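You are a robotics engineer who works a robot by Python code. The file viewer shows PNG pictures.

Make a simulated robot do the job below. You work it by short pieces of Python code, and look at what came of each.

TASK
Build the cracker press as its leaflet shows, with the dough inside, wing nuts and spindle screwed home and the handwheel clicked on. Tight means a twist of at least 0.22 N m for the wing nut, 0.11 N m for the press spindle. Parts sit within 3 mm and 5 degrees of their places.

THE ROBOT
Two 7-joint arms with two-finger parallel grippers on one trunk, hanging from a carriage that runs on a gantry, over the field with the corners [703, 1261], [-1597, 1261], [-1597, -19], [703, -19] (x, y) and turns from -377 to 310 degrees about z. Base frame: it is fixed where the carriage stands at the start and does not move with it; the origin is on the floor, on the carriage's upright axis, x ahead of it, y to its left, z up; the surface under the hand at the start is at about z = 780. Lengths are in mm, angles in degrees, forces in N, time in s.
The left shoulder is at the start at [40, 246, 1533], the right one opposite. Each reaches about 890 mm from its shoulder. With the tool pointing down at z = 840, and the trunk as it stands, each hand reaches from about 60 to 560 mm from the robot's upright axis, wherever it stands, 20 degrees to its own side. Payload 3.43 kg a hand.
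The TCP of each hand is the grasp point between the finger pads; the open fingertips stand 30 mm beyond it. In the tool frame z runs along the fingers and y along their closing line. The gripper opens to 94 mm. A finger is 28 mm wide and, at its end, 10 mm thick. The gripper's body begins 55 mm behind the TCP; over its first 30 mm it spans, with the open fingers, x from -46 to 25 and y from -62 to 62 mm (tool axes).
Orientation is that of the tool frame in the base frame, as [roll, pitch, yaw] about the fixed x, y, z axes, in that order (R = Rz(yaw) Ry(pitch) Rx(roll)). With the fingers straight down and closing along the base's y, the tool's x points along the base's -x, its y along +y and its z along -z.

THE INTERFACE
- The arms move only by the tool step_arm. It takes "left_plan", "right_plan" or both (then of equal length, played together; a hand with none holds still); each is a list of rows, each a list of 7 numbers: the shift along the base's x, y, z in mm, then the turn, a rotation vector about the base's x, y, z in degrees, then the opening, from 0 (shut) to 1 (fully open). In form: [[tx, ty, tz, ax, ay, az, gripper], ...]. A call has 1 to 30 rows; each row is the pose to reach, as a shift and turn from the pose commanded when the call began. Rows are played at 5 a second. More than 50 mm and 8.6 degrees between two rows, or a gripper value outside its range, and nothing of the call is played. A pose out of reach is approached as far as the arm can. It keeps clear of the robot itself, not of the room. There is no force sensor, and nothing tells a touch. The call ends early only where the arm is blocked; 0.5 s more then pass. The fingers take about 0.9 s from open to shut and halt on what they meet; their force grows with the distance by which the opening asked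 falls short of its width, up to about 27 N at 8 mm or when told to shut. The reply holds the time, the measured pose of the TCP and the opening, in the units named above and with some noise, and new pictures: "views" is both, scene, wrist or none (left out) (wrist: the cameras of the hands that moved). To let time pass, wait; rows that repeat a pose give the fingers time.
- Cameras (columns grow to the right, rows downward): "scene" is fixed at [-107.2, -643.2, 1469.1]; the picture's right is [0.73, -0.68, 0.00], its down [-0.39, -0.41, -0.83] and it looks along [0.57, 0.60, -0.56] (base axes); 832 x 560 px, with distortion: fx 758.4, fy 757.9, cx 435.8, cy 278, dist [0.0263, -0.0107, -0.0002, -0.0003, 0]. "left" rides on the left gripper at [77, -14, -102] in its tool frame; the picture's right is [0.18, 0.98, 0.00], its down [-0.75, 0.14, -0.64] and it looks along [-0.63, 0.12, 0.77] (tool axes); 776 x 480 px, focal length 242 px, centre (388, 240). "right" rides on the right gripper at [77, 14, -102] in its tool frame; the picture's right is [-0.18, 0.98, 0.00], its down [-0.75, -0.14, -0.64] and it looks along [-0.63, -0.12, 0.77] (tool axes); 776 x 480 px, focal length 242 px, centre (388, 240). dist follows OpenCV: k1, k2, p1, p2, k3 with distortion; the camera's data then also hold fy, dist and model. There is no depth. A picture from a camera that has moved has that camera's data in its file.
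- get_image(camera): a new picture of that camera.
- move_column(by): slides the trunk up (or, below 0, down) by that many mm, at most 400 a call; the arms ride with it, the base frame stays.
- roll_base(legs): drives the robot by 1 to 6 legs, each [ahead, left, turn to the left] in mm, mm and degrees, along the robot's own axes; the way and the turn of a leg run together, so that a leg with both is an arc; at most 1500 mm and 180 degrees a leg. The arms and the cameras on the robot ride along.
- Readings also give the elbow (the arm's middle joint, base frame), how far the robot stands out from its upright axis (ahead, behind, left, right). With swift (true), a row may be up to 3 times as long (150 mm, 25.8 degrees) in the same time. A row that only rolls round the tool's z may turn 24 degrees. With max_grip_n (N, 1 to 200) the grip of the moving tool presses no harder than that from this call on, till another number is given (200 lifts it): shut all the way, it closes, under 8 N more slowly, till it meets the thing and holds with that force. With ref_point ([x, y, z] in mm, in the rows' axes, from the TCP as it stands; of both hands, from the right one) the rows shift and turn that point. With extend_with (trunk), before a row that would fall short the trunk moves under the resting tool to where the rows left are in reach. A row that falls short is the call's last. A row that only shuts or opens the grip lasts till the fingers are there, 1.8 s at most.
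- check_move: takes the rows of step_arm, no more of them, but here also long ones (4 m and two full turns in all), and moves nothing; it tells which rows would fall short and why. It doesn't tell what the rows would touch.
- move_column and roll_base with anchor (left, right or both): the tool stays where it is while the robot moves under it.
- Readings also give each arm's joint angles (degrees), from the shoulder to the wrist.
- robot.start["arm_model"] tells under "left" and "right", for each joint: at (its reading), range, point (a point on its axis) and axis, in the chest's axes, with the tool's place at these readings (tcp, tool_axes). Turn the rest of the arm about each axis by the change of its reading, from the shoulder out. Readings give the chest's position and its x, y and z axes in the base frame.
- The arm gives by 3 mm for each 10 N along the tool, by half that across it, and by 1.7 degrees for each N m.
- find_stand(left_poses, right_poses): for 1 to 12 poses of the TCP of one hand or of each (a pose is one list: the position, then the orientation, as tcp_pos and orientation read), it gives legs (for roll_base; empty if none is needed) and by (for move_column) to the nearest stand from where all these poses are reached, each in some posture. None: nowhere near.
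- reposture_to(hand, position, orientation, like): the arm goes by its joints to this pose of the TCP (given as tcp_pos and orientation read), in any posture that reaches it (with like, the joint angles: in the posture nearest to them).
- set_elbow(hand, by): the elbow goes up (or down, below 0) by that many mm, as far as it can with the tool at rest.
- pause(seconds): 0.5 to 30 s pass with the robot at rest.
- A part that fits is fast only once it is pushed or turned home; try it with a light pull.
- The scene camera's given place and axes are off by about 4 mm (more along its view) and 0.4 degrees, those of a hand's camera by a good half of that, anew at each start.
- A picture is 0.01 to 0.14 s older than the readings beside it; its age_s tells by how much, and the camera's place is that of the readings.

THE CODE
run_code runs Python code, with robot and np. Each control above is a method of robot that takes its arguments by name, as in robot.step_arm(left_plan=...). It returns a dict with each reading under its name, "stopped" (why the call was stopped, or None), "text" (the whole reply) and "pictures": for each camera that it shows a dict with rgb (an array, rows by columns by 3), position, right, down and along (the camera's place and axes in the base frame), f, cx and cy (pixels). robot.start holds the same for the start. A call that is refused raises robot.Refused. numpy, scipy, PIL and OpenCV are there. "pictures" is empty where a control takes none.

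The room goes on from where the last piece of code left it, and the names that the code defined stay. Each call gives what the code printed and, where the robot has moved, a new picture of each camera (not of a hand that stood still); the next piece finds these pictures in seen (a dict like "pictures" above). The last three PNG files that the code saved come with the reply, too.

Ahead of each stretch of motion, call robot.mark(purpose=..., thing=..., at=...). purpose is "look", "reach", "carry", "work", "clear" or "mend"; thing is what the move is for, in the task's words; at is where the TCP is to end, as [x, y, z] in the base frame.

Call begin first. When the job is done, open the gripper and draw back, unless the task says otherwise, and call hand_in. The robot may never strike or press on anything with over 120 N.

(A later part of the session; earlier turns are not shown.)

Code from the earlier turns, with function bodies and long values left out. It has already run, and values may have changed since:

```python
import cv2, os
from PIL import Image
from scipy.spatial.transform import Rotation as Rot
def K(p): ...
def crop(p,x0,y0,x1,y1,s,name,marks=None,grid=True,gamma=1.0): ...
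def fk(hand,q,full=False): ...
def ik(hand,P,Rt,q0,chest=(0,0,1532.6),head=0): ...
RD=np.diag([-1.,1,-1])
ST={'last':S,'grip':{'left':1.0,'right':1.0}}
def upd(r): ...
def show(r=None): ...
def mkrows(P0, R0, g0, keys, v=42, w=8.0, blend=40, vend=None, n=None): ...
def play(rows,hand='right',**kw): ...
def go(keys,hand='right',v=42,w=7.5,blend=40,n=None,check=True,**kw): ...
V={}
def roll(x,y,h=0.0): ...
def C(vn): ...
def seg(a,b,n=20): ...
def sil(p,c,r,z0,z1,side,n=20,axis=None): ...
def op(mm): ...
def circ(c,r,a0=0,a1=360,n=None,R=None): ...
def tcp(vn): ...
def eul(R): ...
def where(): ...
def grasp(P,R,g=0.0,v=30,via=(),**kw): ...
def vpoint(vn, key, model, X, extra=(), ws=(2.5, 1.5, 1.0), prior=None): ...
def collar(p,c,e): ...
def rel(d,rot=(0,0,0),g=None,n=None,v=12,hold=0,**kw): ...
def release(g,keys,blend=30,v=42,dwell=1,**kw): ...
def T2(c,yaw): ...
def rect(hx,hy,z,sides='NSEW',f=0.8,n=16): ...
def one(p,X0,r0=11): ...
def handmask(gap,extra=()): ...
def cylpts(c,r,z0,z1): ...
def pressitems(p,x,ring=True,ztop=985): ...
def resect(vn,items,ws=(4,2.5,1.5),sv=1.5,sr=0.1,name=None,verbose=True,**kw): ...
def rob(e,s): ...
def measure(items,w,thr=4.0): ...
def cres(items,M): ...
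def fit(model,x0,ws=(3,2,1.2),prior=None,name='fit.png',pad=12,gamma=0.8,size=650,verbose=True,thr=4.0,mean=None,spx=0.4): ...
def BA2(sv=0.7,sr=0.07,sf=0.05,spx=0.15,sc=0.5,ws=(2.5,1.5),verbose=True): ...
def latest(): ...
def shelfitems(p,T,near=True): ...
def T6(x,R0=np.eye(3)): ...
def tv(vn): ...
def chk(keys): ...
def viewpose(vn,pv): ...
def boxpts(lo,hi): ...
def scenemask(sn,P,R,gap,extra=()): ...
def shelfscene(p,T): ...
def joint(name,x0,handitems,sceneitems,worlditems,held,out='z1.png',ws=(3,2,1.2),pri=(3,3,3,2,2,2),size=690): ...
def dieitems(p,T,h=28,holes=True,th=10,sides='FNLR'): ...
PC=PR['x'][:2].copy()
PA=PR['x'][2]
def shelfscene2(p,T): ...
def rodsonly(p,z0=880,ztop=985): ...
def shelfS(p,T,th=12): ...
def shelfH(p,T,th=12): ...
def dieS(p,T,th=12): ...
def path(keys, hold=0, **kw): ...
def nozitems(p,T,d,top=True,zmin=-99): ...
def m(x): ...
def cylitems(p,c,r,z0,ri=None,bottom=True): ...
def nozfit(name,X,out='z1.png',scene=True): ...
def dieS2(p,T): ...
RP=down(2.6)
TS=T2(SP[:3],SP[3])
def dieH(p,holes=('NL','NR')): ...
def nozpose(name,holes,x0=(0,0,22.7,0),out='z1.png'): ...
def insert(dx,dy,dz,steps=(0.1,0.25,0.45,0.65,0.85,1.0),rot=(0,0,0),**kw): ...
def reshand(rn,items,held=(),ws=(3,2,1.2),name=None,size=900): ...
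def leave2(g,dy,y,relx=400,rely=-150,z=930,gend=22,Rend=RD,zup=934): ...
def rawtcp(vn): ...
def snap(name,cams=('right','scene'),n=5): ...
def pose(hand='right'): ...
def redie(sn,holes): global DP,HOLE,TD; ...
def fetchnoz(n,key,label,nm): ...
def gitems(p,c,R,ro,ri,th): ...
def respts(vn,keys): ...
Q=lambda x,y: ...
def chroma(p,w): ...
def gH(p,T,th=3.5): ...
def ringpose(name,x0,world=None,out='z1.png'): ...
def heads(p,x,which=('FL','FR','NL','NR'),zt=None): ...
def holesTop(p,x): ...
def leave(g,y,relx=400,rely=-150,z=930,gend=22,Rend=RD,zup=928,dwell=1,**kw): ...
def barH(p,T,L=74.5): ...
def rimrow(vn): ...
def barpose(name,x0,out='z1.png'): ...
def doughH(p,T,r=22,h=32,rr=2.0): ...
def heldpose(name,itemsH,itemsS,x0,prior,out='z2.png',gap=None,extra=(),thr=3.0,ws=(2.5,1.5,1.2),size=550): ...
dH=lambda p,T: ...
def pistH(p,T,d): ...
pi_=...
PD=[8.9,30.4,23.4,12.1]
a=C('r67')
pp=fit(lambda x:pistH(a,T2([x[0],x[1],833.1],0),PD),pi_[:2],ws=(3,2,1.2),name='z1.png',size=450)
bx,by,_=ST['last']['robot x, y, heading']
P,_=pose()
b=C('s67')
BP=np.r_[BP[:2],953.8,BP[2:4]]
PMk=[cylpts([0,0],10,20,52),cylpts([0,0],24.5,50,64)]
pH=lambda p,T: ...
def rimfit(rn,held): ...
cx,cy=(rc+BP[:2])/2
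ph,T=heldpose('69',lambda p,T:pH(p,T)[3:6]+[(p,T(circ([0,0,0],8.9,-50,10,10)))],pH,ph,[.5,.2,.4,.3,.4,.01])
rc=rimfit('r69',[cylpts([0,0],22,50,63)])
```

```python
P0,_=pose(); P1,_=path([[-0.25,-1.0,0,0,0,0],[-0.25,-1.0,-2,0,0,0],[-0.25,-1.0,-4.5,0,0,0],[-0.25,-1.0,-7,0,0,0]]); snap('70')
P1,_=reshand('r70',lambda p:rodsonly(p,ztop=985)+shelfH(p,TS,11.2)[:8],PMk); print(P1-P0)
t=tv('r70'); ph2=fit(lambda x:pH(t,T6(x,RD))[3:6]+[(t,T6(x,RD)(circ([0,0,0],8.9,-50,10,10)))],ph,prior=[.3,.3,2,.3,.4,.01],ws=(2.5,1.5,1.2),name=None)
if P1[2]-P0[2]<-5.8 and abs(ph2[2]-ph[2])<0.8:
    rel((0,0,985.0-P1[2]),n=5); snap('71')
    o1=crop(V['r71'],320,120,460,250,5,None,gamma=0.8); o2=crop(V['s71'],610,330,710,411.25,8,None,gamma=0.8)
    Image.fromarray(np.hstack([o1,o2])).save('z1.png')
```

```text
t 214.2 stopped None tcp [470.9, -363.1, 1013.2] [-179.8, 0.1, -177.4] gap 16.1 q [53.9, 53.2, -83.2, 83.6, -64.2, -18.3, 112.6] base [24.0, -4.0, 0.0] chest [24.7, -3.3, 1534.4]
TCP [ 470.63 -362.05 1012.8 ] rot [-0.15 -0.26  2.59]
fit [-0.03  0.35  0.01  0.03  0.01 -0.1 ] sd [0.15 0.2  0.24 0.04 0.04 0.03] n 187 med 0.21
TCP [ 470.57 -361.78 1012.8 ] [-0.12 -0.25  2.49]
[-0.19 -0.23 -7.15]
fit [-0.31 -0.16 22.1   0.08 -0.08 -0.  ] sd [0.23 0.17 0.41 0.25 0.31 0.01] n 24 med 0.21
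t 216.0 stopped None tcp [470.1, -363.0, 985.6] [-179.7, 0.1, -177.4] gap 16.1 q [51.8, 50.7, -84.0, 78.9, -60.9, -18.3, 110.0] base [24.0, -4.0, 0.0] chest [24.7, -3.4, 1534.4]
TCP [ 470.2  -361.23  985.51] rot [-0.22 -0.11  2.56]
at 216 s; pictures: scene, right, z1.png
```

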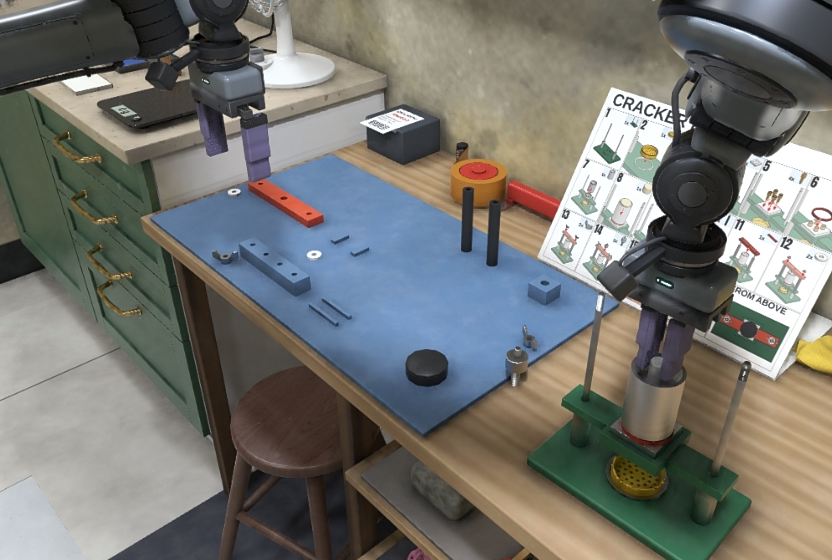

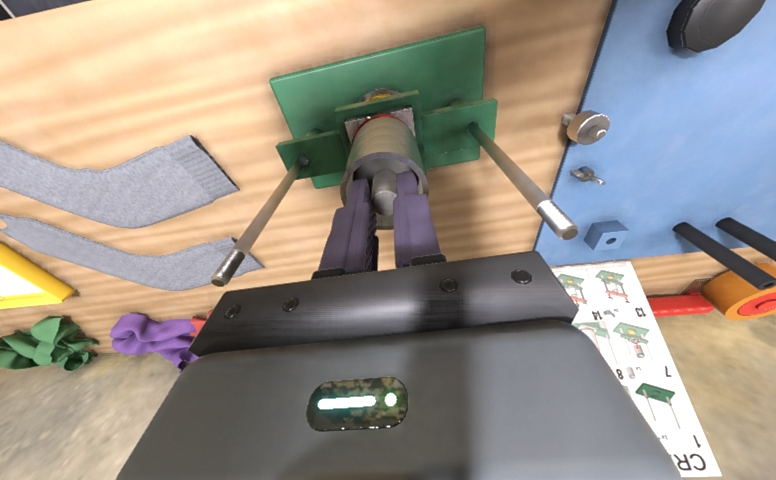

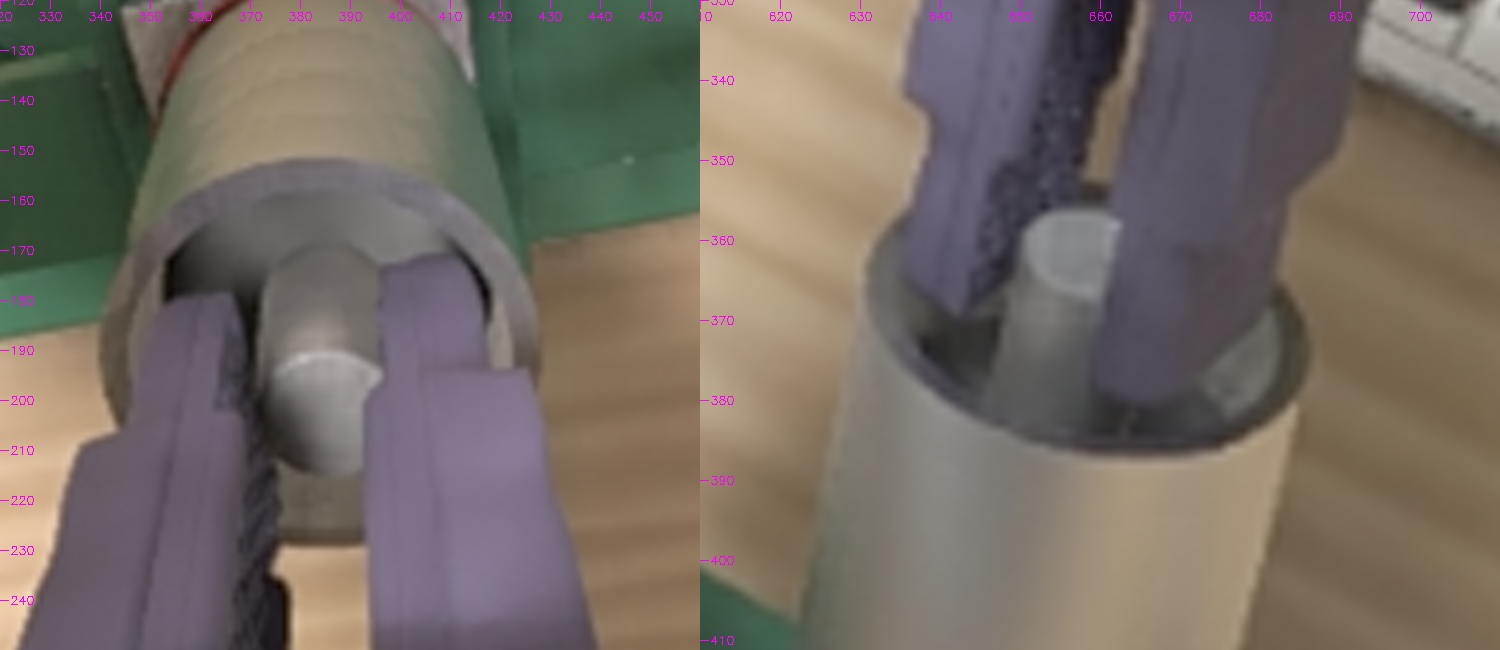

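```python
def stack(sn,masked=True):
    b=C(sn)
    if not masked: b.pop('mask',None)
    x=fit(lambda x:barH(b,T6(np.r_[x[:2],953.8,x[2:4],0]),74.4),[470.8,-362.7,0,0],prior=[2,2,.3,.3],ws=(2,1.2),name=None,verbose=False)
    def dm(x):
        T=T2([x[0],x[1],873.4],x[2]); return [(b,T(seg([-27.8,-26,0],[-27.8,-8,0],10))),(b,T(seg([-27.8,8,0],[-27.8,26,0],10))),(b,T(seg([-26,27.9,0],[-15,27.9,0],10))),(b,T(seg([27.9,-26,0],[27.9,-20,0],6))),(b,T(seg([-26,-27.8,0],[-10,-27.8,0],8)))]
    y=fit(dm,[470.3,-363,2.7],prior=[2,2,1],ws=(2,1.2),name=None,verbose=False)
    print(sn,'barrel',x,'die',y,'press',PC)
P,R=tcp('r71'); scenemask('s71',P,R,16.1,[cylpts(P[:2],10,930,965)])
stack('s67',False); stack('s71')
```

```text
s67 barrel [ 470.73 -363.06    0.03    0.12] die [ 469.65 -363.2     3.03] press [ 470.54 -364.58]
s71 barrel [ 470.78 -362.74   -0.04    0.11] die [ 469.92 -363.15    2.85] press [ 470.54 -364.58]
at 216 s; pictures: none, as the robot has not moved
```

```python
robot.mark(purpose='clear',thing='piston',at=[385,-366,1005])
P,R=pose(); bx,by,_=ST['last']['robot x, y, heading']; g=op(30); dy=-2.4
first=[[0,dy/2,0,0,0,0,0],[0,dy,0,0,0,0,0],[0,dy,0,0,0,0,0],[0,dy,0,0,0,0,g],[0,dy,0,0,0,0,g]]
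P1=P+[0,dy,0]; rows=mkrows(P1,R,g,[((P[0]-2,P1[1],1008),RP,None),((378,-366,1008),RP,None),((385,-230,995),RD,g),((bx+420,by-140,985),RD,g)],blend=[10,30,40]); rows[:,1]+=dy
rows=np.vstack([first,rows]); print(robot.check_move(right_plan=rows.round(4).tolist())['text']); show(play(rows,views='none')); snap('72')
robot.mark(purpose='reach',thing='sleeve 1',at=[684,66,904])
roll(262,205); snap('73'); where()
stack('s73',False)
a=C('r73'); b=C('s72'); b.pop('mask',None); b2=C('s57'); b2.pop('mask',None)
def slvH(p,T,L=114.6,ri=4.4):
    o=T([0,0,0]); R=np.array([T(e)-o for e in np.eye(3)]).T; loc=R.T@(p['position']-o); A=np.degrees(np.arctan2(loc[1],loc[0])); ax=R[:,2]
    return [(p,T(circ([0,0,0],9,A+100,A+260,14))),(p,T(circ([0,0,0],ri,n=18))),(p,T(circ([0,0,-L],9,A-70,A+70,14))),(p,sil(p,o,9,-L+2,-2,1,30,ax)),(p,sil(p,o,9,-L+2,-2,-1,30,ax))]
s1=fit(lambda x:slvH(a,T2([x[0],x[1],903.9],0),ri=x[2]),[684,66.2,4.4],ws=(3,2,1.2),name='z1.png',size=450)
crop(V['s73'],600,330,720,460,6,'z2.png')
```

```text
every row is in reach
t 219.9 stopped None tcp [444.8, -143.6, 984.2] [179.9, 0.1, -179.9] gap 30.4 q [51.5, 28.6, -85.2, 83.0, -69.7, -31.0, 137.4] base [24.0, -4.0, 0.0] chest [24.7, -3.3, 1534.4]
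t 222.1 stopped None tcp [683.4, 62.1, 985.0] [-179.9, 0.3, 179.9] gap 30.4 q [51.5, 28.7, -85.2, 83.1, -69.7, -31.1, 137.3] base [260.9, 206.0, 0.0] chest [263.3, 205.9, 1535.0]
TCP [683.25  63.04 984.77] rot [ 0.07 -0.16 -0.15]
s73 barrel [ 470.71 -363.      0.03    0.14] die [ 469.66 -363.19    3.05] press [ 470.54 -364.58]
fit [683.74  65.94   4.27] sd [0.08 0.06 0.09] n 106 med 0.20
at 222 s; pictures: scene, right, left, z1.png, z2.png
```

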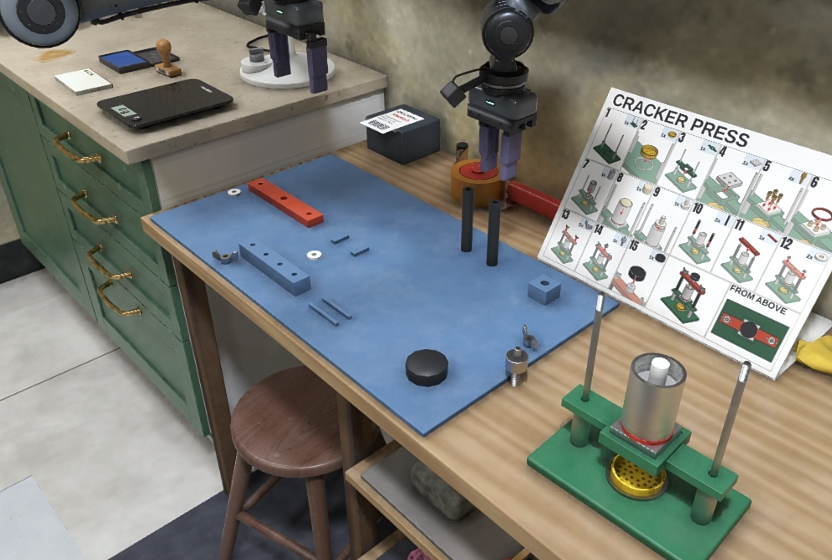

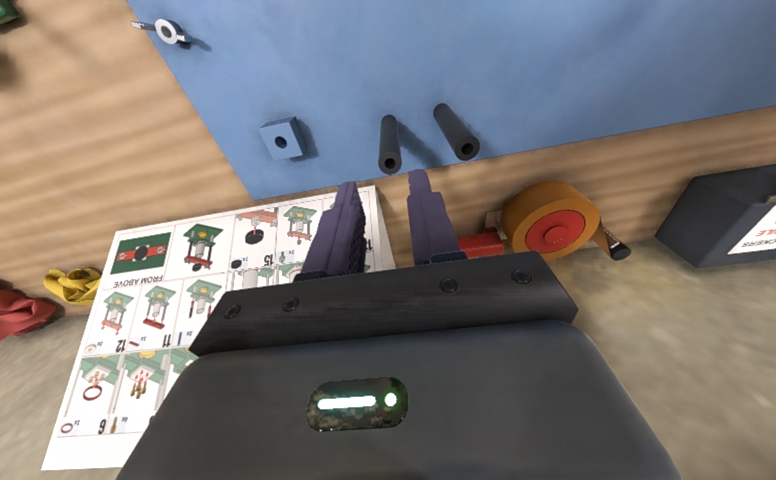

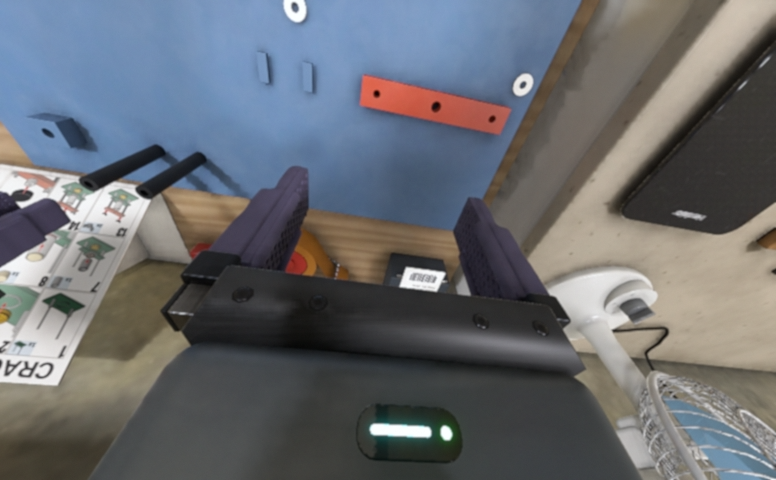

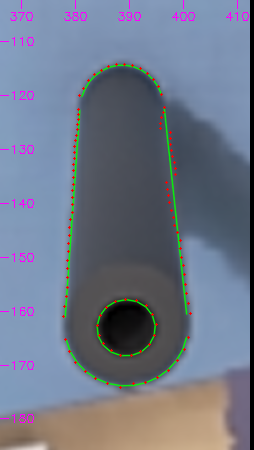

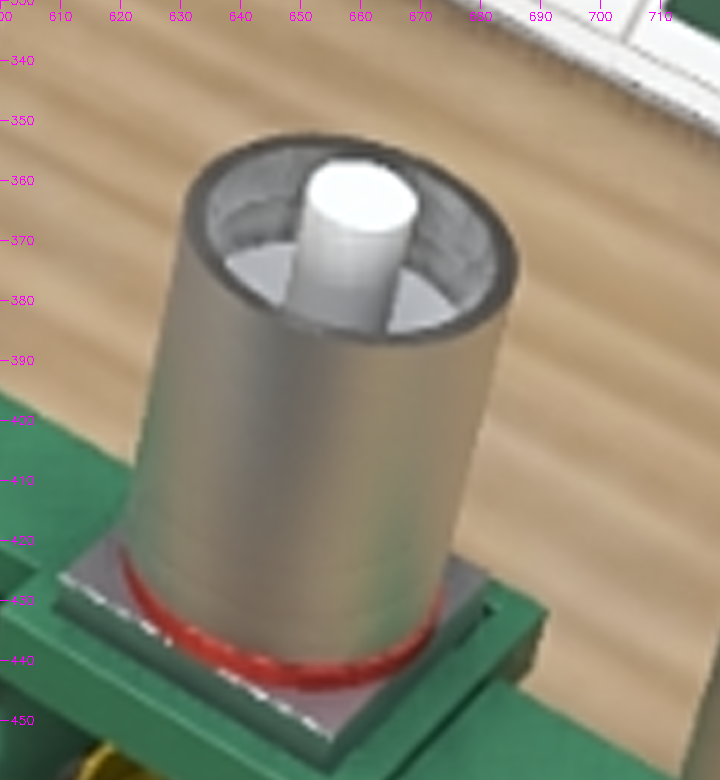

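```python
b=C('s73'); b.pop('mask',None)
pt=fit(lambda x:[(b,circ(x,8.9,n=30)),(b,sil(b,x[:2],8.9,x[2]-16,x[2]-3,1,8)),(b,sil(b,x[:2],8.9,x[2]-16,x[2]-3,-1,8))],[470.8,-363.5,962.5],prior=[.5,.5,3],ws=(2,1.2),name=None)
grasp((s1[0],s1[1],904),RD,via=[((s1[0],s1[1],945),RD,None)],views='none'); snap('74')
t=tv('r74'); sv_=fit(lambda x:slvH(t,T6(x,RD),ri=4.3),[0,0,0,0,0,0],prior=[2,.3,1,.3,.5,.01],ws=(2.5,1.5,1.2),name='z1.png',size=500)
bx,by,_=ST['last']['robot x, y, heading']
T=T2([*PC,0],PA); RA,RB=T([0,80,0]),T([0,-80,0]); print(RA,RB)
for rr in (RA,RB): print(chk([((s1[0],s1[1],1000),RD),((bx+rr[0]-25,by+rr[1],1145),RP),((bx+rr[0]-25,by+rr[1],976),RP)]))
```

```text
fit [ 470.75 -363.44  963.47] sd [0.45 0.23 0.42] n 45 med 0.22
t 224.6 stopped None tcp [683.6, 65.4, 905.6] [180.0, 0.2, 179.9] gap 18.3 q [46.3, 22.9, -88.2, 67.7, -57.1, -29.7, 125.1] base [261.3, 206.3, 0.0] chest [264.1, 205.0, 1535.0]
TCP [683.24  66.41 904.55] rot [ 0.13 -0.08 -0.05]
fit [ 1.42  0.11 -0.14  0.26  0.14 -0.  ] sd [0.46 0.14 0.61 0.09 0.16 0.01] n 64 med 0.15
[ 466.64 -284.68    0.  ] [ 474.44 -444.48    0.  ]
every row is in reach
every row is in reach
at 225 s; pictures: scene, right, z1.png
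```

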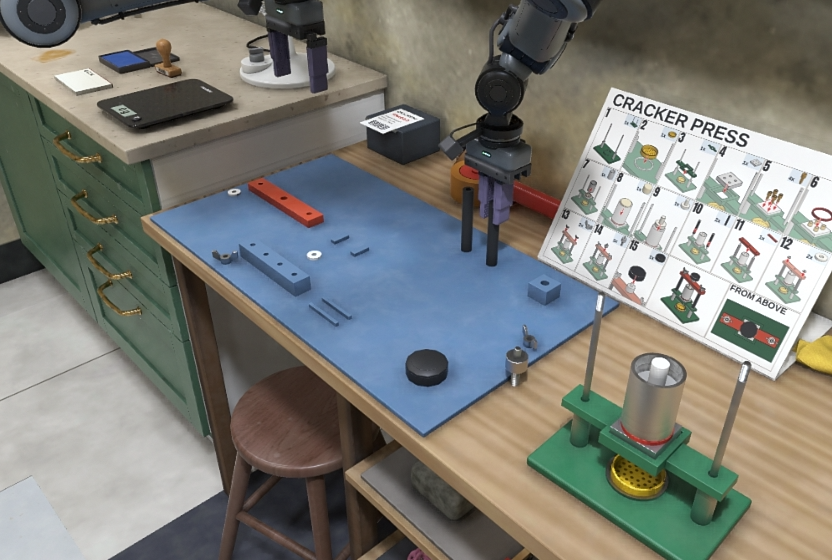

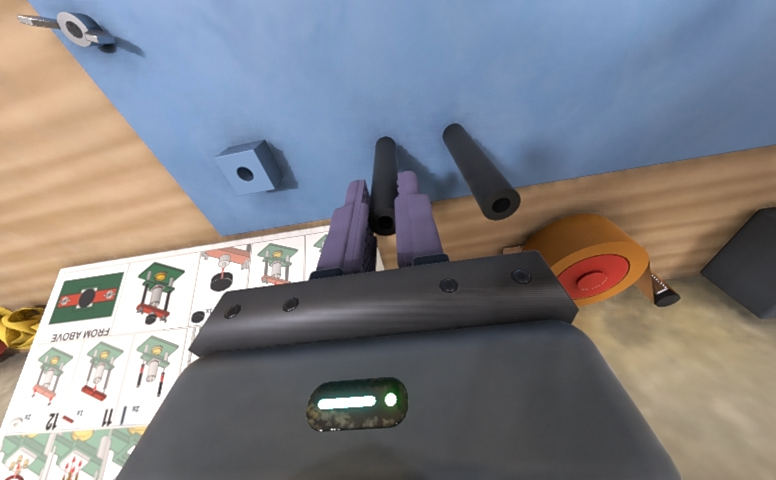

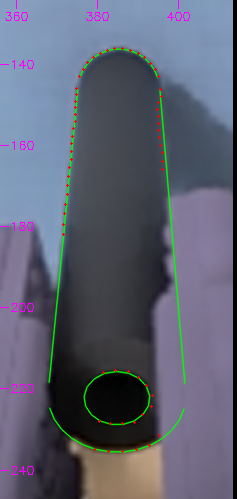

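```python
print([k for k in V.keys()][-10:])
Image.fromarray(np.clip(V['s74']['rgb'],0,255).astype(np.uint8)).save('a.png') if 's74' in V else None
Image.fromarray(np.clip(V['r74']['rgb'],0,255).astype(np.uint8)).save('b.png')
```

```text
['r70', 's70', 'r71', 's71', 'r72', 's72', 'r73', 's73', 'r74', 's74']
at 225 s; pictures: a.png, b.png
```

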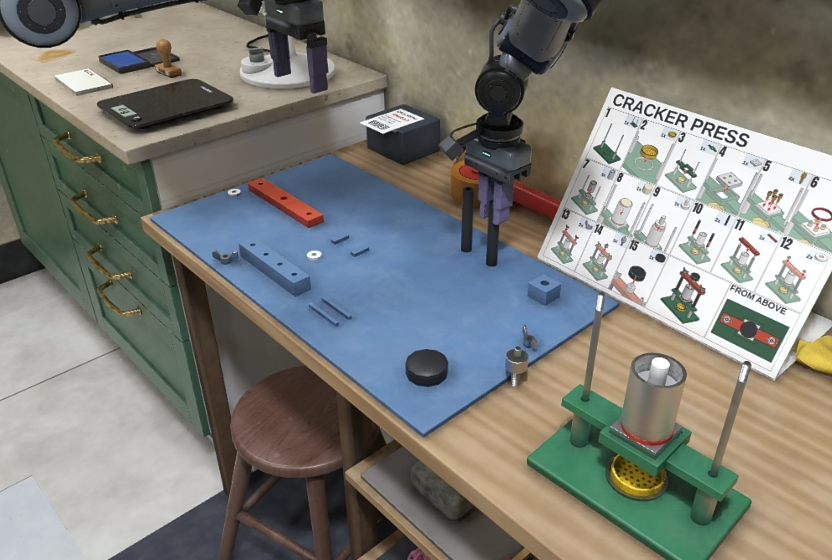

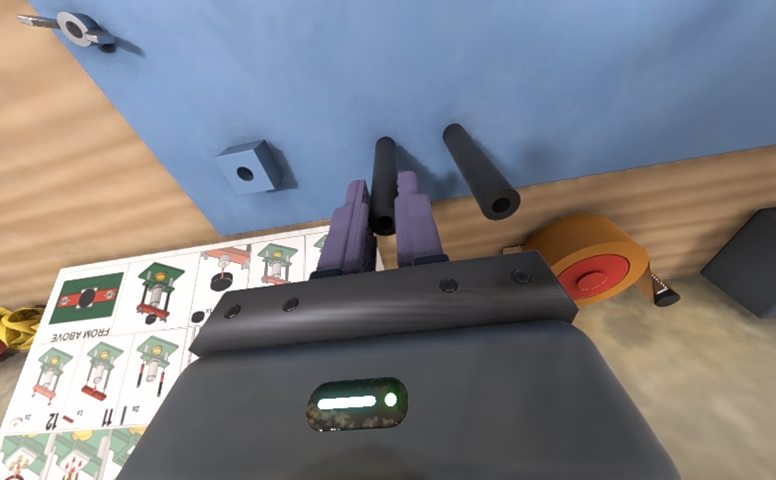

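```python
robot.mark(purpose='carry',thing='sleeve 1',at=[466.6,-284.7,976])
P,R=where(); bx,by,_=ST['last']['robot x, y, heading']
tgt=np.array([bx+RA[0]-25+1.4,by+RA[1],1142.0])
print(tgt)
r=go([((P[0],P[1]-1,P[2]+70),None,None),((tgt[0]-10,tgt[1]+40,1100),RD,None),(tgt,RD,None)],blend=[40,60],views='none')
print(ST['chk'][:300]); snap('75'); where()
```

```text
TCP [683.24  66.41 904.55] rot [ 0.13 -0.08 -0.05]
[ 704.34  -78.38 1142.  ]
STOPPED stopped in row 8 (right hand): the arm was blocked; the commanded pose is now the measured one clock: 226.4
left_tcp_pos: [564.4, 403.8, 1064.6]
left_orientation: [180.0, 0.0, 180.0]
left_finger_gap: 93.9
left_joint angles: [-21.1, 3.5, -9.3, 123.9, -0.4, -102.5, 10.4]
left_elbow: [210.6, 467.2, 1210.6]
right_tcp_pos: [688.8, -20.8, 1071.2]
right_orientation: [-179.7, -0.1, 179.9]
right_finger_gap: 18.3
right_joint angles: [64.7, 43.3, -91.2, 98.8, -74.1, -20.9, 142.8]
right_elbow: [546.0, -250.2, 1419.2]
right joints allow a turn about the tool's z of: [30.0, -330.0]
trunk travel left (down, up): [-688.0, 93.0]
robot x, y, heading: [261.3, 206.3, 0.0]
stands out: [512.0, 120.0, 319.0, 
t 226.4 stopped stopped in row 8 (right hand): the arm was blocked; the commanded pose is now the measured one tcp [688.8, -20.8, 1071.2] [-179.7, -0.1, 179.9] gap 18.3 q [64.7, 43.3, -91.2, 98.8, -74.1, -20.9, 142.8] base [261.3, 206.3, 0.0] chest [263.8, 205.0, 1535.3]
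every row is in reach
TCP [ 688.93  -19.38 1070.99] rot [-0.22  0.08 -0.11]
at 226 s; pictures: scene, right
```

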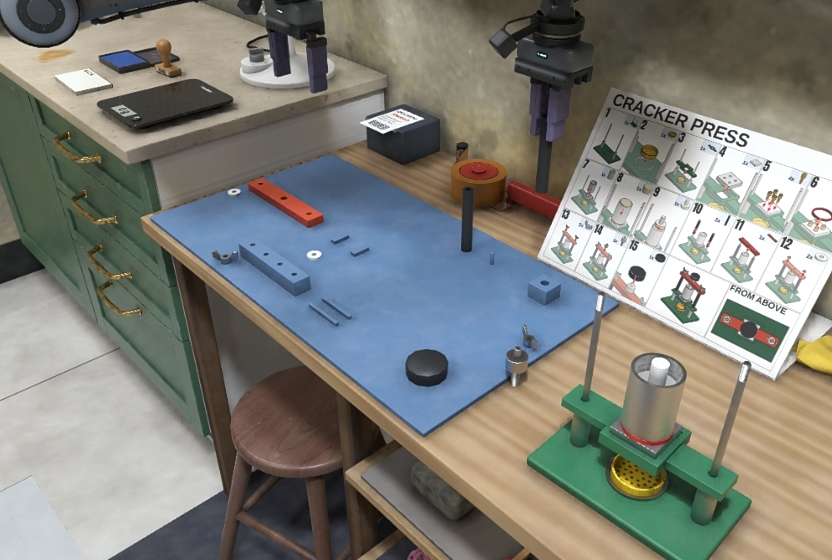

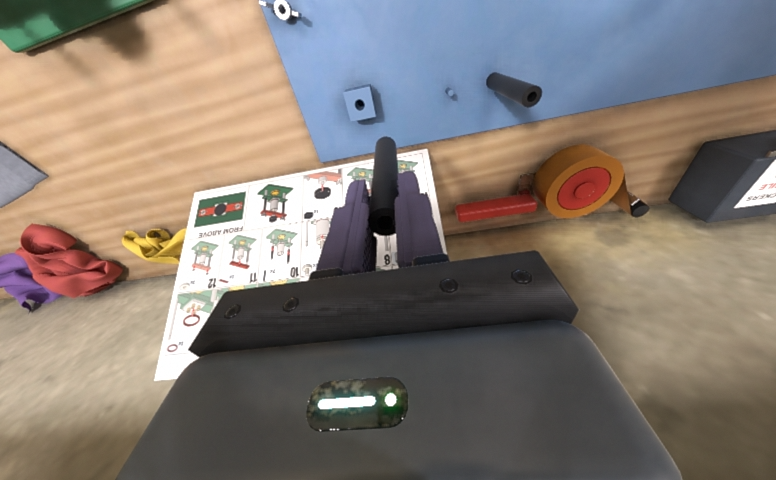

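```python
P0=np.array([683.24,66.41,904.55])
rows_=mkrows(P0,RD,0,[((P0[0],P0[1]-1,P0[2]+70),None,None),((tgt[0]-10,tgt[1]+40,1100),RD,None),(tgt,RD,None)],42,7.5,[40,60])
print(rows_[:,:3]+P0)
q=ST['last']['right_joint angles']; ch=np.array(ST['last']['chest position'])
P_,R_,pts=fk('right',q,True); print(np.array(pts)+ch,P_+ch)
for X in (rows_[:,:3]+P0)[4:]:
    q2,e=ik('right',X,RD,q,ch); _,_,pts=fk('right',q2,True); print(X,q2,e,pts[3]+ch,pts[4]+ch)
im=robot.get_image(camera='left'); 
Image.fromarray(np.clip(im['pictures']['left']['rgb'],0,255).astype(np.uint8)).save('a.png')
Image.fromarray(np.clip(robot.start['pictures']['right']['rgb'],0,255).astype(np.uint8)).save('b.png')
```

```text
[[ 683.24   66.11  925.33]
 [ 683.56   62.65  962.83]
 [ 685.27   46.47  996.71]
 [ 687.8    22.8  1026.05]
 [ 690.37   -1.23 1055.1 ]
 [ 693.33  -25.45 1083.96]
 [ 697.49  -50.21 1112.21]
 [ 702.41  -70.67 1133.91]
 [ 704.34  -78.38 1142.  ]]
[[ 303.8    31.8  1535.3 ]
 [ 303.8   -41.2  1535.3 ]
 [ 370.65 -110.9  1503.68]
 [ 545.8  -250.76 1420.15]
 [ 711.51  -35.28 1335.31]
 [ 689.16  -18.83 1262.2 ]
 [ 689.12  -19.06 1207.2 ]] [ 688.96  -19.74 1072.2 ]
[ 690.37   -1.23 1055.1 ] [ 63.32  40.1  -91.91  95.95 -72.33 -21.99 142.74] 0.0005395691750684543 [ 552.87 -235.47 1408.95] [ 713.66  -18.93 1317.62]
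[ 693.33  -25.45 1083.96] [ 65.77  44.39 -90.5   99.54 -75.08 -19.75 142.61] 0.0002105676876701263 [ 544.39 -255.82 1426.7 ] [ 714.31  -41.46 1347.57]
[ 697.49  -50.21 1112.21] [ 68.27  48.43 -89.04 102.08 -77.67 -17.14 141.67] 0.0008129712654393461 [ 534.56 -273.86 1443.88] [ 715.55  -64.46 1376.94]
[ 702.41  -70.67 1133.91] [ 70.28  51.36 -87.84 103.12 -79.62 -14.88 140.17] 0.0012447834101290002 [ 526.3  -286.29 1456.77] [ 717.82  -83.49 1399.49]
[ 704.34  -78.38 1142.  ] [ 71.03  52.41 -87.39 103.36 -80.36 -14.02 139.5 ] 0.0014029737002517468 [ 523.13 -290.54 1461.4 ] [ 718.73  -90.64 1407.87]
at 226 s; pictures: a.png, b.png
```

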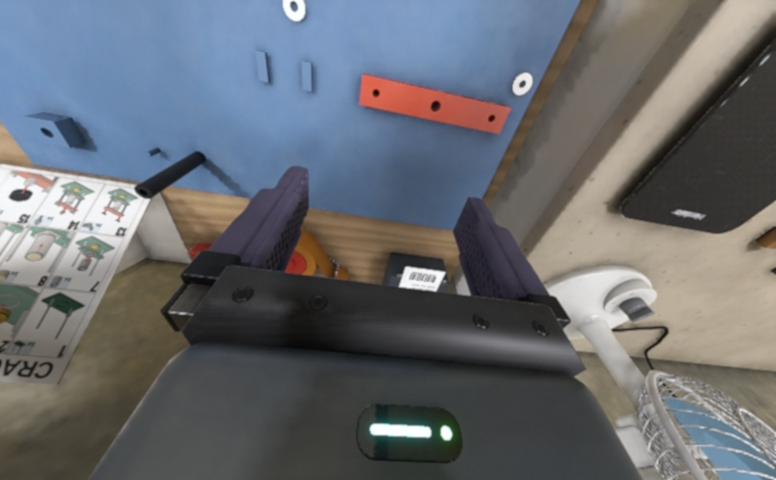

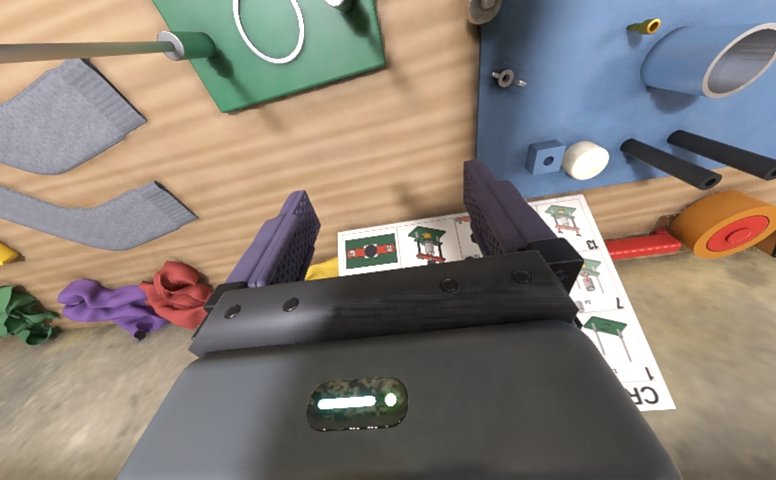

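```python
pl=im['pictures']['left']
PL,RL=np.array(ST['last']['left_tcp_pos']),RD
Wc=PL+[0,0,190.]
Mk=np.zeros((480,776),np.uint8)
for pg in ([(230,262),(555,295),(590,365),(650,480),(90,480),(180,345),(160,315)],[(290,165),(312,170),(300,280),(185,270)],[(455,195),(485,195),(560,300),(470,300)]): cv2.fillPoly(Mk,[np.array(pg)],1)
Mk=cv2.dilate(Mk,np.ones((15,15),np.uint8))
def vis(rv,X,shift):
    Q=Rot.from_rotvec(rv,degrees=True).as_matrix()
    c=Wc+Q@(np.array(pl['position'])-Wc)+shift; A=np.array([pl['right'],pl['down'],pl['along']])@Q.T
    d=(X-c)@A.T; u=242*d[:,0]/d[:,2]+388; v=242*d[:,1]/d[:,2]+240
    ok=(d[:,2]>0.05)&(u>8)&(u<768)&(v>8)&(v<472); ok[ok]&=Mk[v[ok].astype(int),u[ok].astype(int)]==0
    return ok
X1=np.array([[x,y,z] for x in (600,750,905) for y in (-300,-35) for z in (1380,1500)],float)
X2=np.array([[x,y,z] for x in (550,700,905) for y in (-500,-250,0) for z in (1380,1500)],float)
res_=[]
for a in range(-90,1,10):
  for b in range(-90,1,10):
    for c_ in range(-40,41,10):
        rv=np.array([a,b,c_],float); res_.append((vis(rv,X1,0).mean(),vis(rv,X2,np.array([-236,-206,0])).mean(),np.linalg.norm(rv),a,b,c_))
res_=np.array(res_)
for lim in (45,55,65,75,85):
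    s=res_[res_[:,2]<=lim]; print(lim,s[np.argsort(-(s[:,0]*.6+s[:,1]))[:3]])
```

```text
45 [[  0.25   0.39  42.43 -40.   -10.   -10.  ]
 [  0.33   0.33  43.59 -30.   -30.   -10.  ]
 [  0.17   0.33  44.72 -40.   -20.     0.  ]]
55 [[  0.5    0.5   50.99 -50.   -10.     0.  ]
 [  0.67   0.39  54.77 -50.   -20.   -10.  ]
 [  0.5    0.39  53.85 -50.   -20.     0.  ]]
65 [[  0.5    0.67  64.03 -60.   -20.    10.  ]
 [  0.5    0.61  61.64 -60.   -10.    10.  ]
 [  0.5    0.61  64.03 -50.   -40.     0.  ]]
75 [[  0.5    0.72  72.8  -70.     0.    20.  ]
 [  0.75   0.56  70.71 -70.     0.    10.  ]
 [  0.5    0.67  64.03 -60.   -20.    10.  ]]
85 [[  0.67   0.72  81.24 -40.   -70.   -10.  ]
 [  0.67   0.72  82.46 -80.     0.    20.  ]
 [  0.5    0.72  72.8  -70.     0.    20.  ]]
at 226 s; pictures: none, as the robot has not moved
```

```python
ql=ST['last']['left_joint angles']
for rv in ([-50,-25,0],[-40,-40,-10],[-30,-50,-20],[-50,-40,0],[-30,-60,-20]):
    rv=np.array(rv,float); Q=Rot.from_rotvec(rv,degrees=True).as_matrix(); Pn=Wc+Q@(PL-Wc)
    q2,e=ik('left',Pn,Q@RD,ql,ch); _,_,pts=fk('left',q2,True)
    c=robot.check_move(left_plan=[list(np.r_[Pn-PL,rv,1].round(2))])['text']
    print(rv,vis(rv,X1,0).mean(),vis(rv,X2,np.array([-236,-206,0])).mean(),Pn,q2,round(e,2),pts[3]+ch,pts[4]+ch,c[:200])
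```

```text
[-50. -25.   0.] 0.5 0.3333333333333333 [ 634.76  263.08 1148.08] [  -8.38  -20.    -10.39  123.6    81.   -112.    -73.5 ] 45.6 [ 288.06  329.99 1217.8 ] [ 554.46  331.73 1318.34] left hand would fall short: row 1 (row 1: the arm would meet the robot's body; short by 140.0 mm and 44.0 degrees; another posture of the arm reaches the last pose; with extend_with the robot looks fo
[-40. -40. -10.] 0.4166666666666667 0.3333333333333333 [ 665.27  281.65 1149.7 ] [-14.35  10.03  -3.08 121.34 -56.63 -36.97  61.86] 0.02 [ 251.23  508.49 1204.09] [ 529.64  473.87 1252.77] left hand would fall short: row 1 (row 1: the arm would meet the robot's body; short by 135.0 mm and 43.0 degrees; another posture of the arm reaches the last pose; with extend_with the robot looks fo
[-30. -50. -20.] 0.5 0.3333333333333333 [ 684.27  296.18 1153.86] [-16.38   9.55  -4.06 122.18 -45.42 -38.37  39.29] 0.02 [ 239.39  505.19 1205.62] [ 518.29  466.69 1248.23] left hand would fall short: row 1 (row 1: the arm would meet the robot's body; short by 126.0 mm and 43.0 degrees; another posture of the arm reaches the last pose; with extend_with the robot looks fo
[-50. -40.   0.] 0.5 0.6111111111111112 [ 671.11  270.41 1171.4 ] [  -3.48  -20.     -8.14  127.07   81.   -112.    -75.74] 83.37 [ 315.43  331.13 1217.19] [ 566.23  348.36 1350.91] left hand would fall short: row 1 (row 1: the arm would meet the robot's body; short by 159.0 mm and 51.0 degrees; another posture of the arm reaches the last pose; with extend_with the robot looks fo
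[-30. -60. -20.] 0.5 0.3333333333333333 [ 702.13  296.67 1179.41] [-17.61  10.17  -5.88 122.78 -35.43 -31.05  31.07] 0.01 [ 232.33  507.82 1207.53] [ 510.4   459.68 1245.44] left hand would fall short: row 1 (row 1: the arm would meet the robot's body; short by 145.0 mm and 49.0 degrees; another posture of the arm reaches the last pose; with extend_with the robot looks fo
at 226 s; pictures: scene
```

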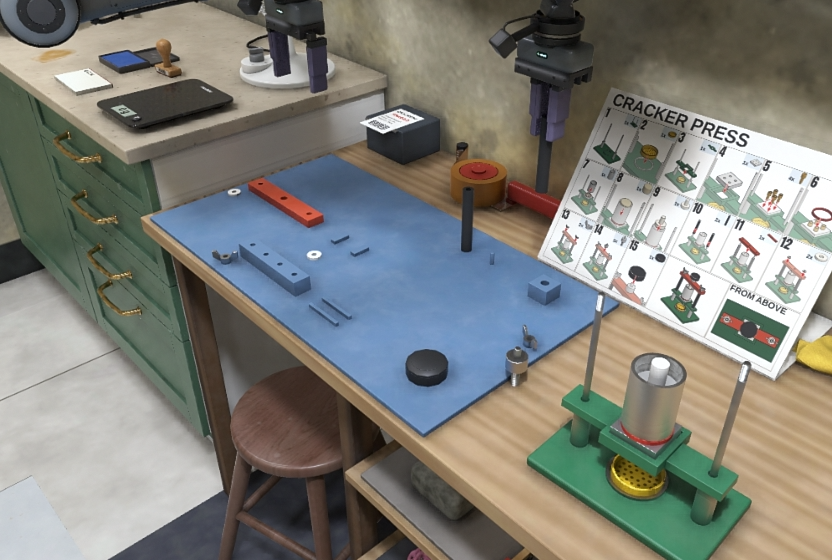

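```python
cands=[]
for rv in ([0,-60,-40],[-20,-60,-30],[-10,-70,-20],[0,-80,0],[-20,-70,0],[-30,-50,0],[-40,-40,0],[-50,-30,-10],[-30,-60,-45],[-10,-75,10]):
  for sh in ([0,0,0],[30,60,0],[60,40,-30]):
    rv=np.array(rv,float); Q=Rot.from_rotvec(rv,degrees=True).as_matrix(); Pn=Wc+Q@(PL-Wc)+sh
    c=robot.check_move(left_plan=[list(np.r_[Pn-PL,rv,1].round(2))])['text']
    print(rv,sh,round(vis(rv,X1,np.array(sh)).mean(),2),round(vis(rv,X2,np.array([-236,-206,0])+sh).mean(),2),Pn,c[:110])
```

```text
[  0. -60. -40.] [0, 0, 0] 0.17 0.0 [ 714.85  343.04 1155.73] every row is in reach
[  0. -60. -40.] [30, 60, 0] 0.08 0.06 [ 744.85  403.04 1155.73] every row is in reach
[  0. -60. -40.] [60, 40, -30] 0.08 0.06 [ 774.85  383.04 1125.73] every row is in reach
[-20. -60. -30.] [0, 0, 0] 0.25 0.17 [ 702.13  306.86 1166.65] left hand would fall short: row 1 (row 1: the arm would meet the robot's body; short by 118.0 mm and 42.0 degr
[-20. -60. -30.] [30, 60, 0] 0.5 0.28 [ 732.13  366.86 1166.65] left hand would fall short: row 1 (row 1: the arm would meet the robot's body; short by 134.0 mm and 47.0 degr
[-20. -60. -30.] [60, 40, -30] 0.42 0.17 [ 762.13  346.86 1136.65] left hand would fall short: row 1 (row 1: the arm would meet the robot's body; short by 143.0 mm and 46.0 degr
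[-10. -70. -20.] [0, 0, 0] 0.33 0.44 [ 732.89  343.75 1190.52] every row is in reach
[-10. -70. -20.] [30, 60, 0] 0.42 0.39 [ 762.89  403.75 1190.52] every row is in reach
[-10. -70. -20.] [60, 40, -30] 0.33 0.39 [ 792.89  383.75 1160.52] every row is in reach
[  0. -80.   0.] [0, 0, 0] 0.08 0.33 [ 751.51  403.8  1221.61] every row is in reach
[  0. -80.   0.] [30, 60, 0] 0.0 0.28 [ 781.51  463.8  1221.61] every row is in reach
[  0. -80.   0.] [60, 40, -30] 0.0 0.17 [ 811.51  443.8  1191.61] every row is in reach
[-20. -70.   0.] [0, 0, 0] 0.17 0.39 [ 738.92  353.94 1198.42] every row is in reach
[-20. -70.   0.] [30, 60, 0] 0.17 0.44 [ 768.92  413.94 1198.42] left hand would fall short: row 1 (row 1: the arm would meet the robot's body; short by 161.0 mm and 47.0 degr
[-20. -70.   0.] [60, 40, -30] 0.0 0.44 [ 798.92  393.94 1168.42] every row is in reach
[-30. -50.   0.] [0, 0, 0] 0.17 0.28 [ 703.03  320.62 1154.79] left hand would fall short: row 1 (row 1: the arm would meet the robot's body; short by 123.0 mm and 39.0 degr
[-30. -50.   0.] [30, 60, 0] 0.17 0.39 [ 733.03  380.62 1154.79] left hand would fall short: row 1 (row 1: the arm would meet the robot's body; short by 137.0 mm and 41.0 degr
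[-30. -50.   0.] [60, 40, -30] 0.08 0.33 [ 763.03  360.62 1124.79] left hand would fall short: row 1 (row 1: the arm would meet the robot's body; short by 149.0 mm and 41.0 degr
[-40. -40.   0.] [0, 0, 0] 0.33 0.39 [ 676.52  291.68 1149.92] left hand would fall short: row 1 (row 1: the arm would meet the robot's body; short by 134.0 mm and 42.0 degr
[-40. -40.   0.] [30, 60, 0] 0.25 0.39 [ 706.52  351.68 1149.92] left hand would fall short: row 1 (row 1: the arm would meet the robot's body; short by 131.0 mm and 42.0 degr
[-40. -40.   0.] [60, 40, -30] 0.17 0.39 [ 736.52  331.68 1119.92] left hand would fall short: row 1 (row 1: the arm would meet the robot's body; short by 148.0 mm and 43.0 degr
[-50. -30. -10.] [0, 0, 0] 0.5 0.33 [ 633.9   257.99 1154.55] left hand would fall short: row 1 (row 1: the arm would meet the robot's body; short by 146.0 mm and 47.0 degr
[-50. -30. -10.] [30, 60, 0] 0.58 0.44 [ 663.9   317.99 1154.55] left hand would fall short: row 1 (row 1: the arm would meet the robot's body; short by 129.0 mm and 48.0 degr
[-50. -30. -10.] [60, 40, -30] 0.42 0.44 [ 693.9   297.99 1124.55] left hand would fall short: row 1 (row 1: the arm would meet the robot's body; short by 143.0 mm and 47.0 degr
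[-30. -60. -45.] [0, 0, 0] 0.08 0.17 [ 670.69  268.13 1174.63] left hand would fall short: row 1 (row 1: the arm would meet the robot's body; short by 130.0 mm and 51.0 degr
[-30. -60. -45.] [30, 60, 0] 0.33 0.17 [ 700.69  328.13 1174.63] left hand would fall short: row 1 (row 1: the arm would meet the robot's body; short by 143.0 mm and 61.0 degr
[-30. -60. -45.] [60, 40, -30] 0.33 0.06 [ 730.69  308.13 1144.63] left hand would fall short: row 1 (row 1: the arm would meet the robot's body; short by 153.0 mm and 60.0 degr
[-10. -75.  10.] [0, 0, 0] 0.0 0.28 [ 748.3   398.29 1207.18] every row is in reach
[-10. -75.  10.] [30, 60, 0] 0.0 0.28 [ 778.3   458.29 1207.18] every row is in reach
[-10. -75.  10.] [60, 40, -30] 0.0 0.28 [ 808.3   438.29 1177.18] every row is in reach
at 226 s; pictures: scene
```

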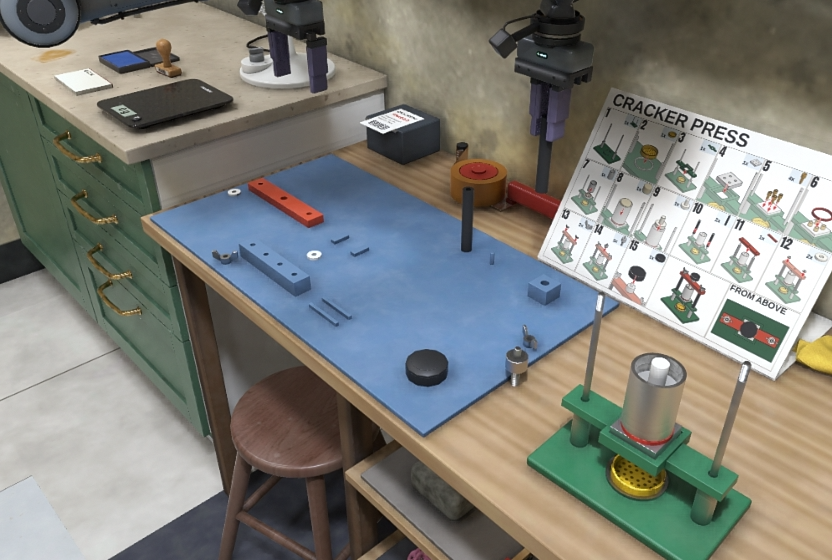

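```python
robot.mark(purpose='look',thing='what blocked the arm overhead, before the sleeve is lifted over the rod',at=[733,344,1190])
rv=np.array([-10,-70,-20.]); n=11
w_=np.ones(n); w_[0]=.55; w_[-1]=.3; w_[-2]=.8; u=np.cumsum(w_)/w_.sum()
Lrows=[list(np.r_[Wc+Rot.from_rotvec(rv*t,degrees=True).as_matrix()@(PL-Wc)-PL,rv*t,1].round(3)) for t in u]
Rrows=[[-12*min(1,2*t),0,-18*min(1,2*t),0,0,0,0] for t in u]
c=robot.check_move(left_plan=Lrows,right_plan=Rrows)['text']; print(c); assert 'every row' in c
r=upd(robot.step_arm(left_plan=Lrows,right_plan=Rrows,views='none')); show(r); print(r['left_tcp_pos'],r['left_joint angles'])
L1=robot.get_image(camera='left')['pictures']['left']
Image.fromarray(np.clip(L1['rgb'],0,255).astype(np.uint8)).resize((1552,960),Image.BICUBIC).save('a.png')
```

```text
every row is in reach
t 228.9 stopped None tcp [677.8, -19.8, 1053.2] [-179.7, 0.0, 180.0] gap 18.3 q [62.4, 43.6, -91.9, 98.9, -71.7, -22.8, 142.0] base [261.3, 206.3, 0.0] chest [264.1, 205.0, 1535.2]
[733.4, 344.0, 1192.6] [-21.0, 2.1, -5.2, 123.8, -15.8, -31.9, 0.6]
at 229 s; pictures: scene, right, left, a.png
```

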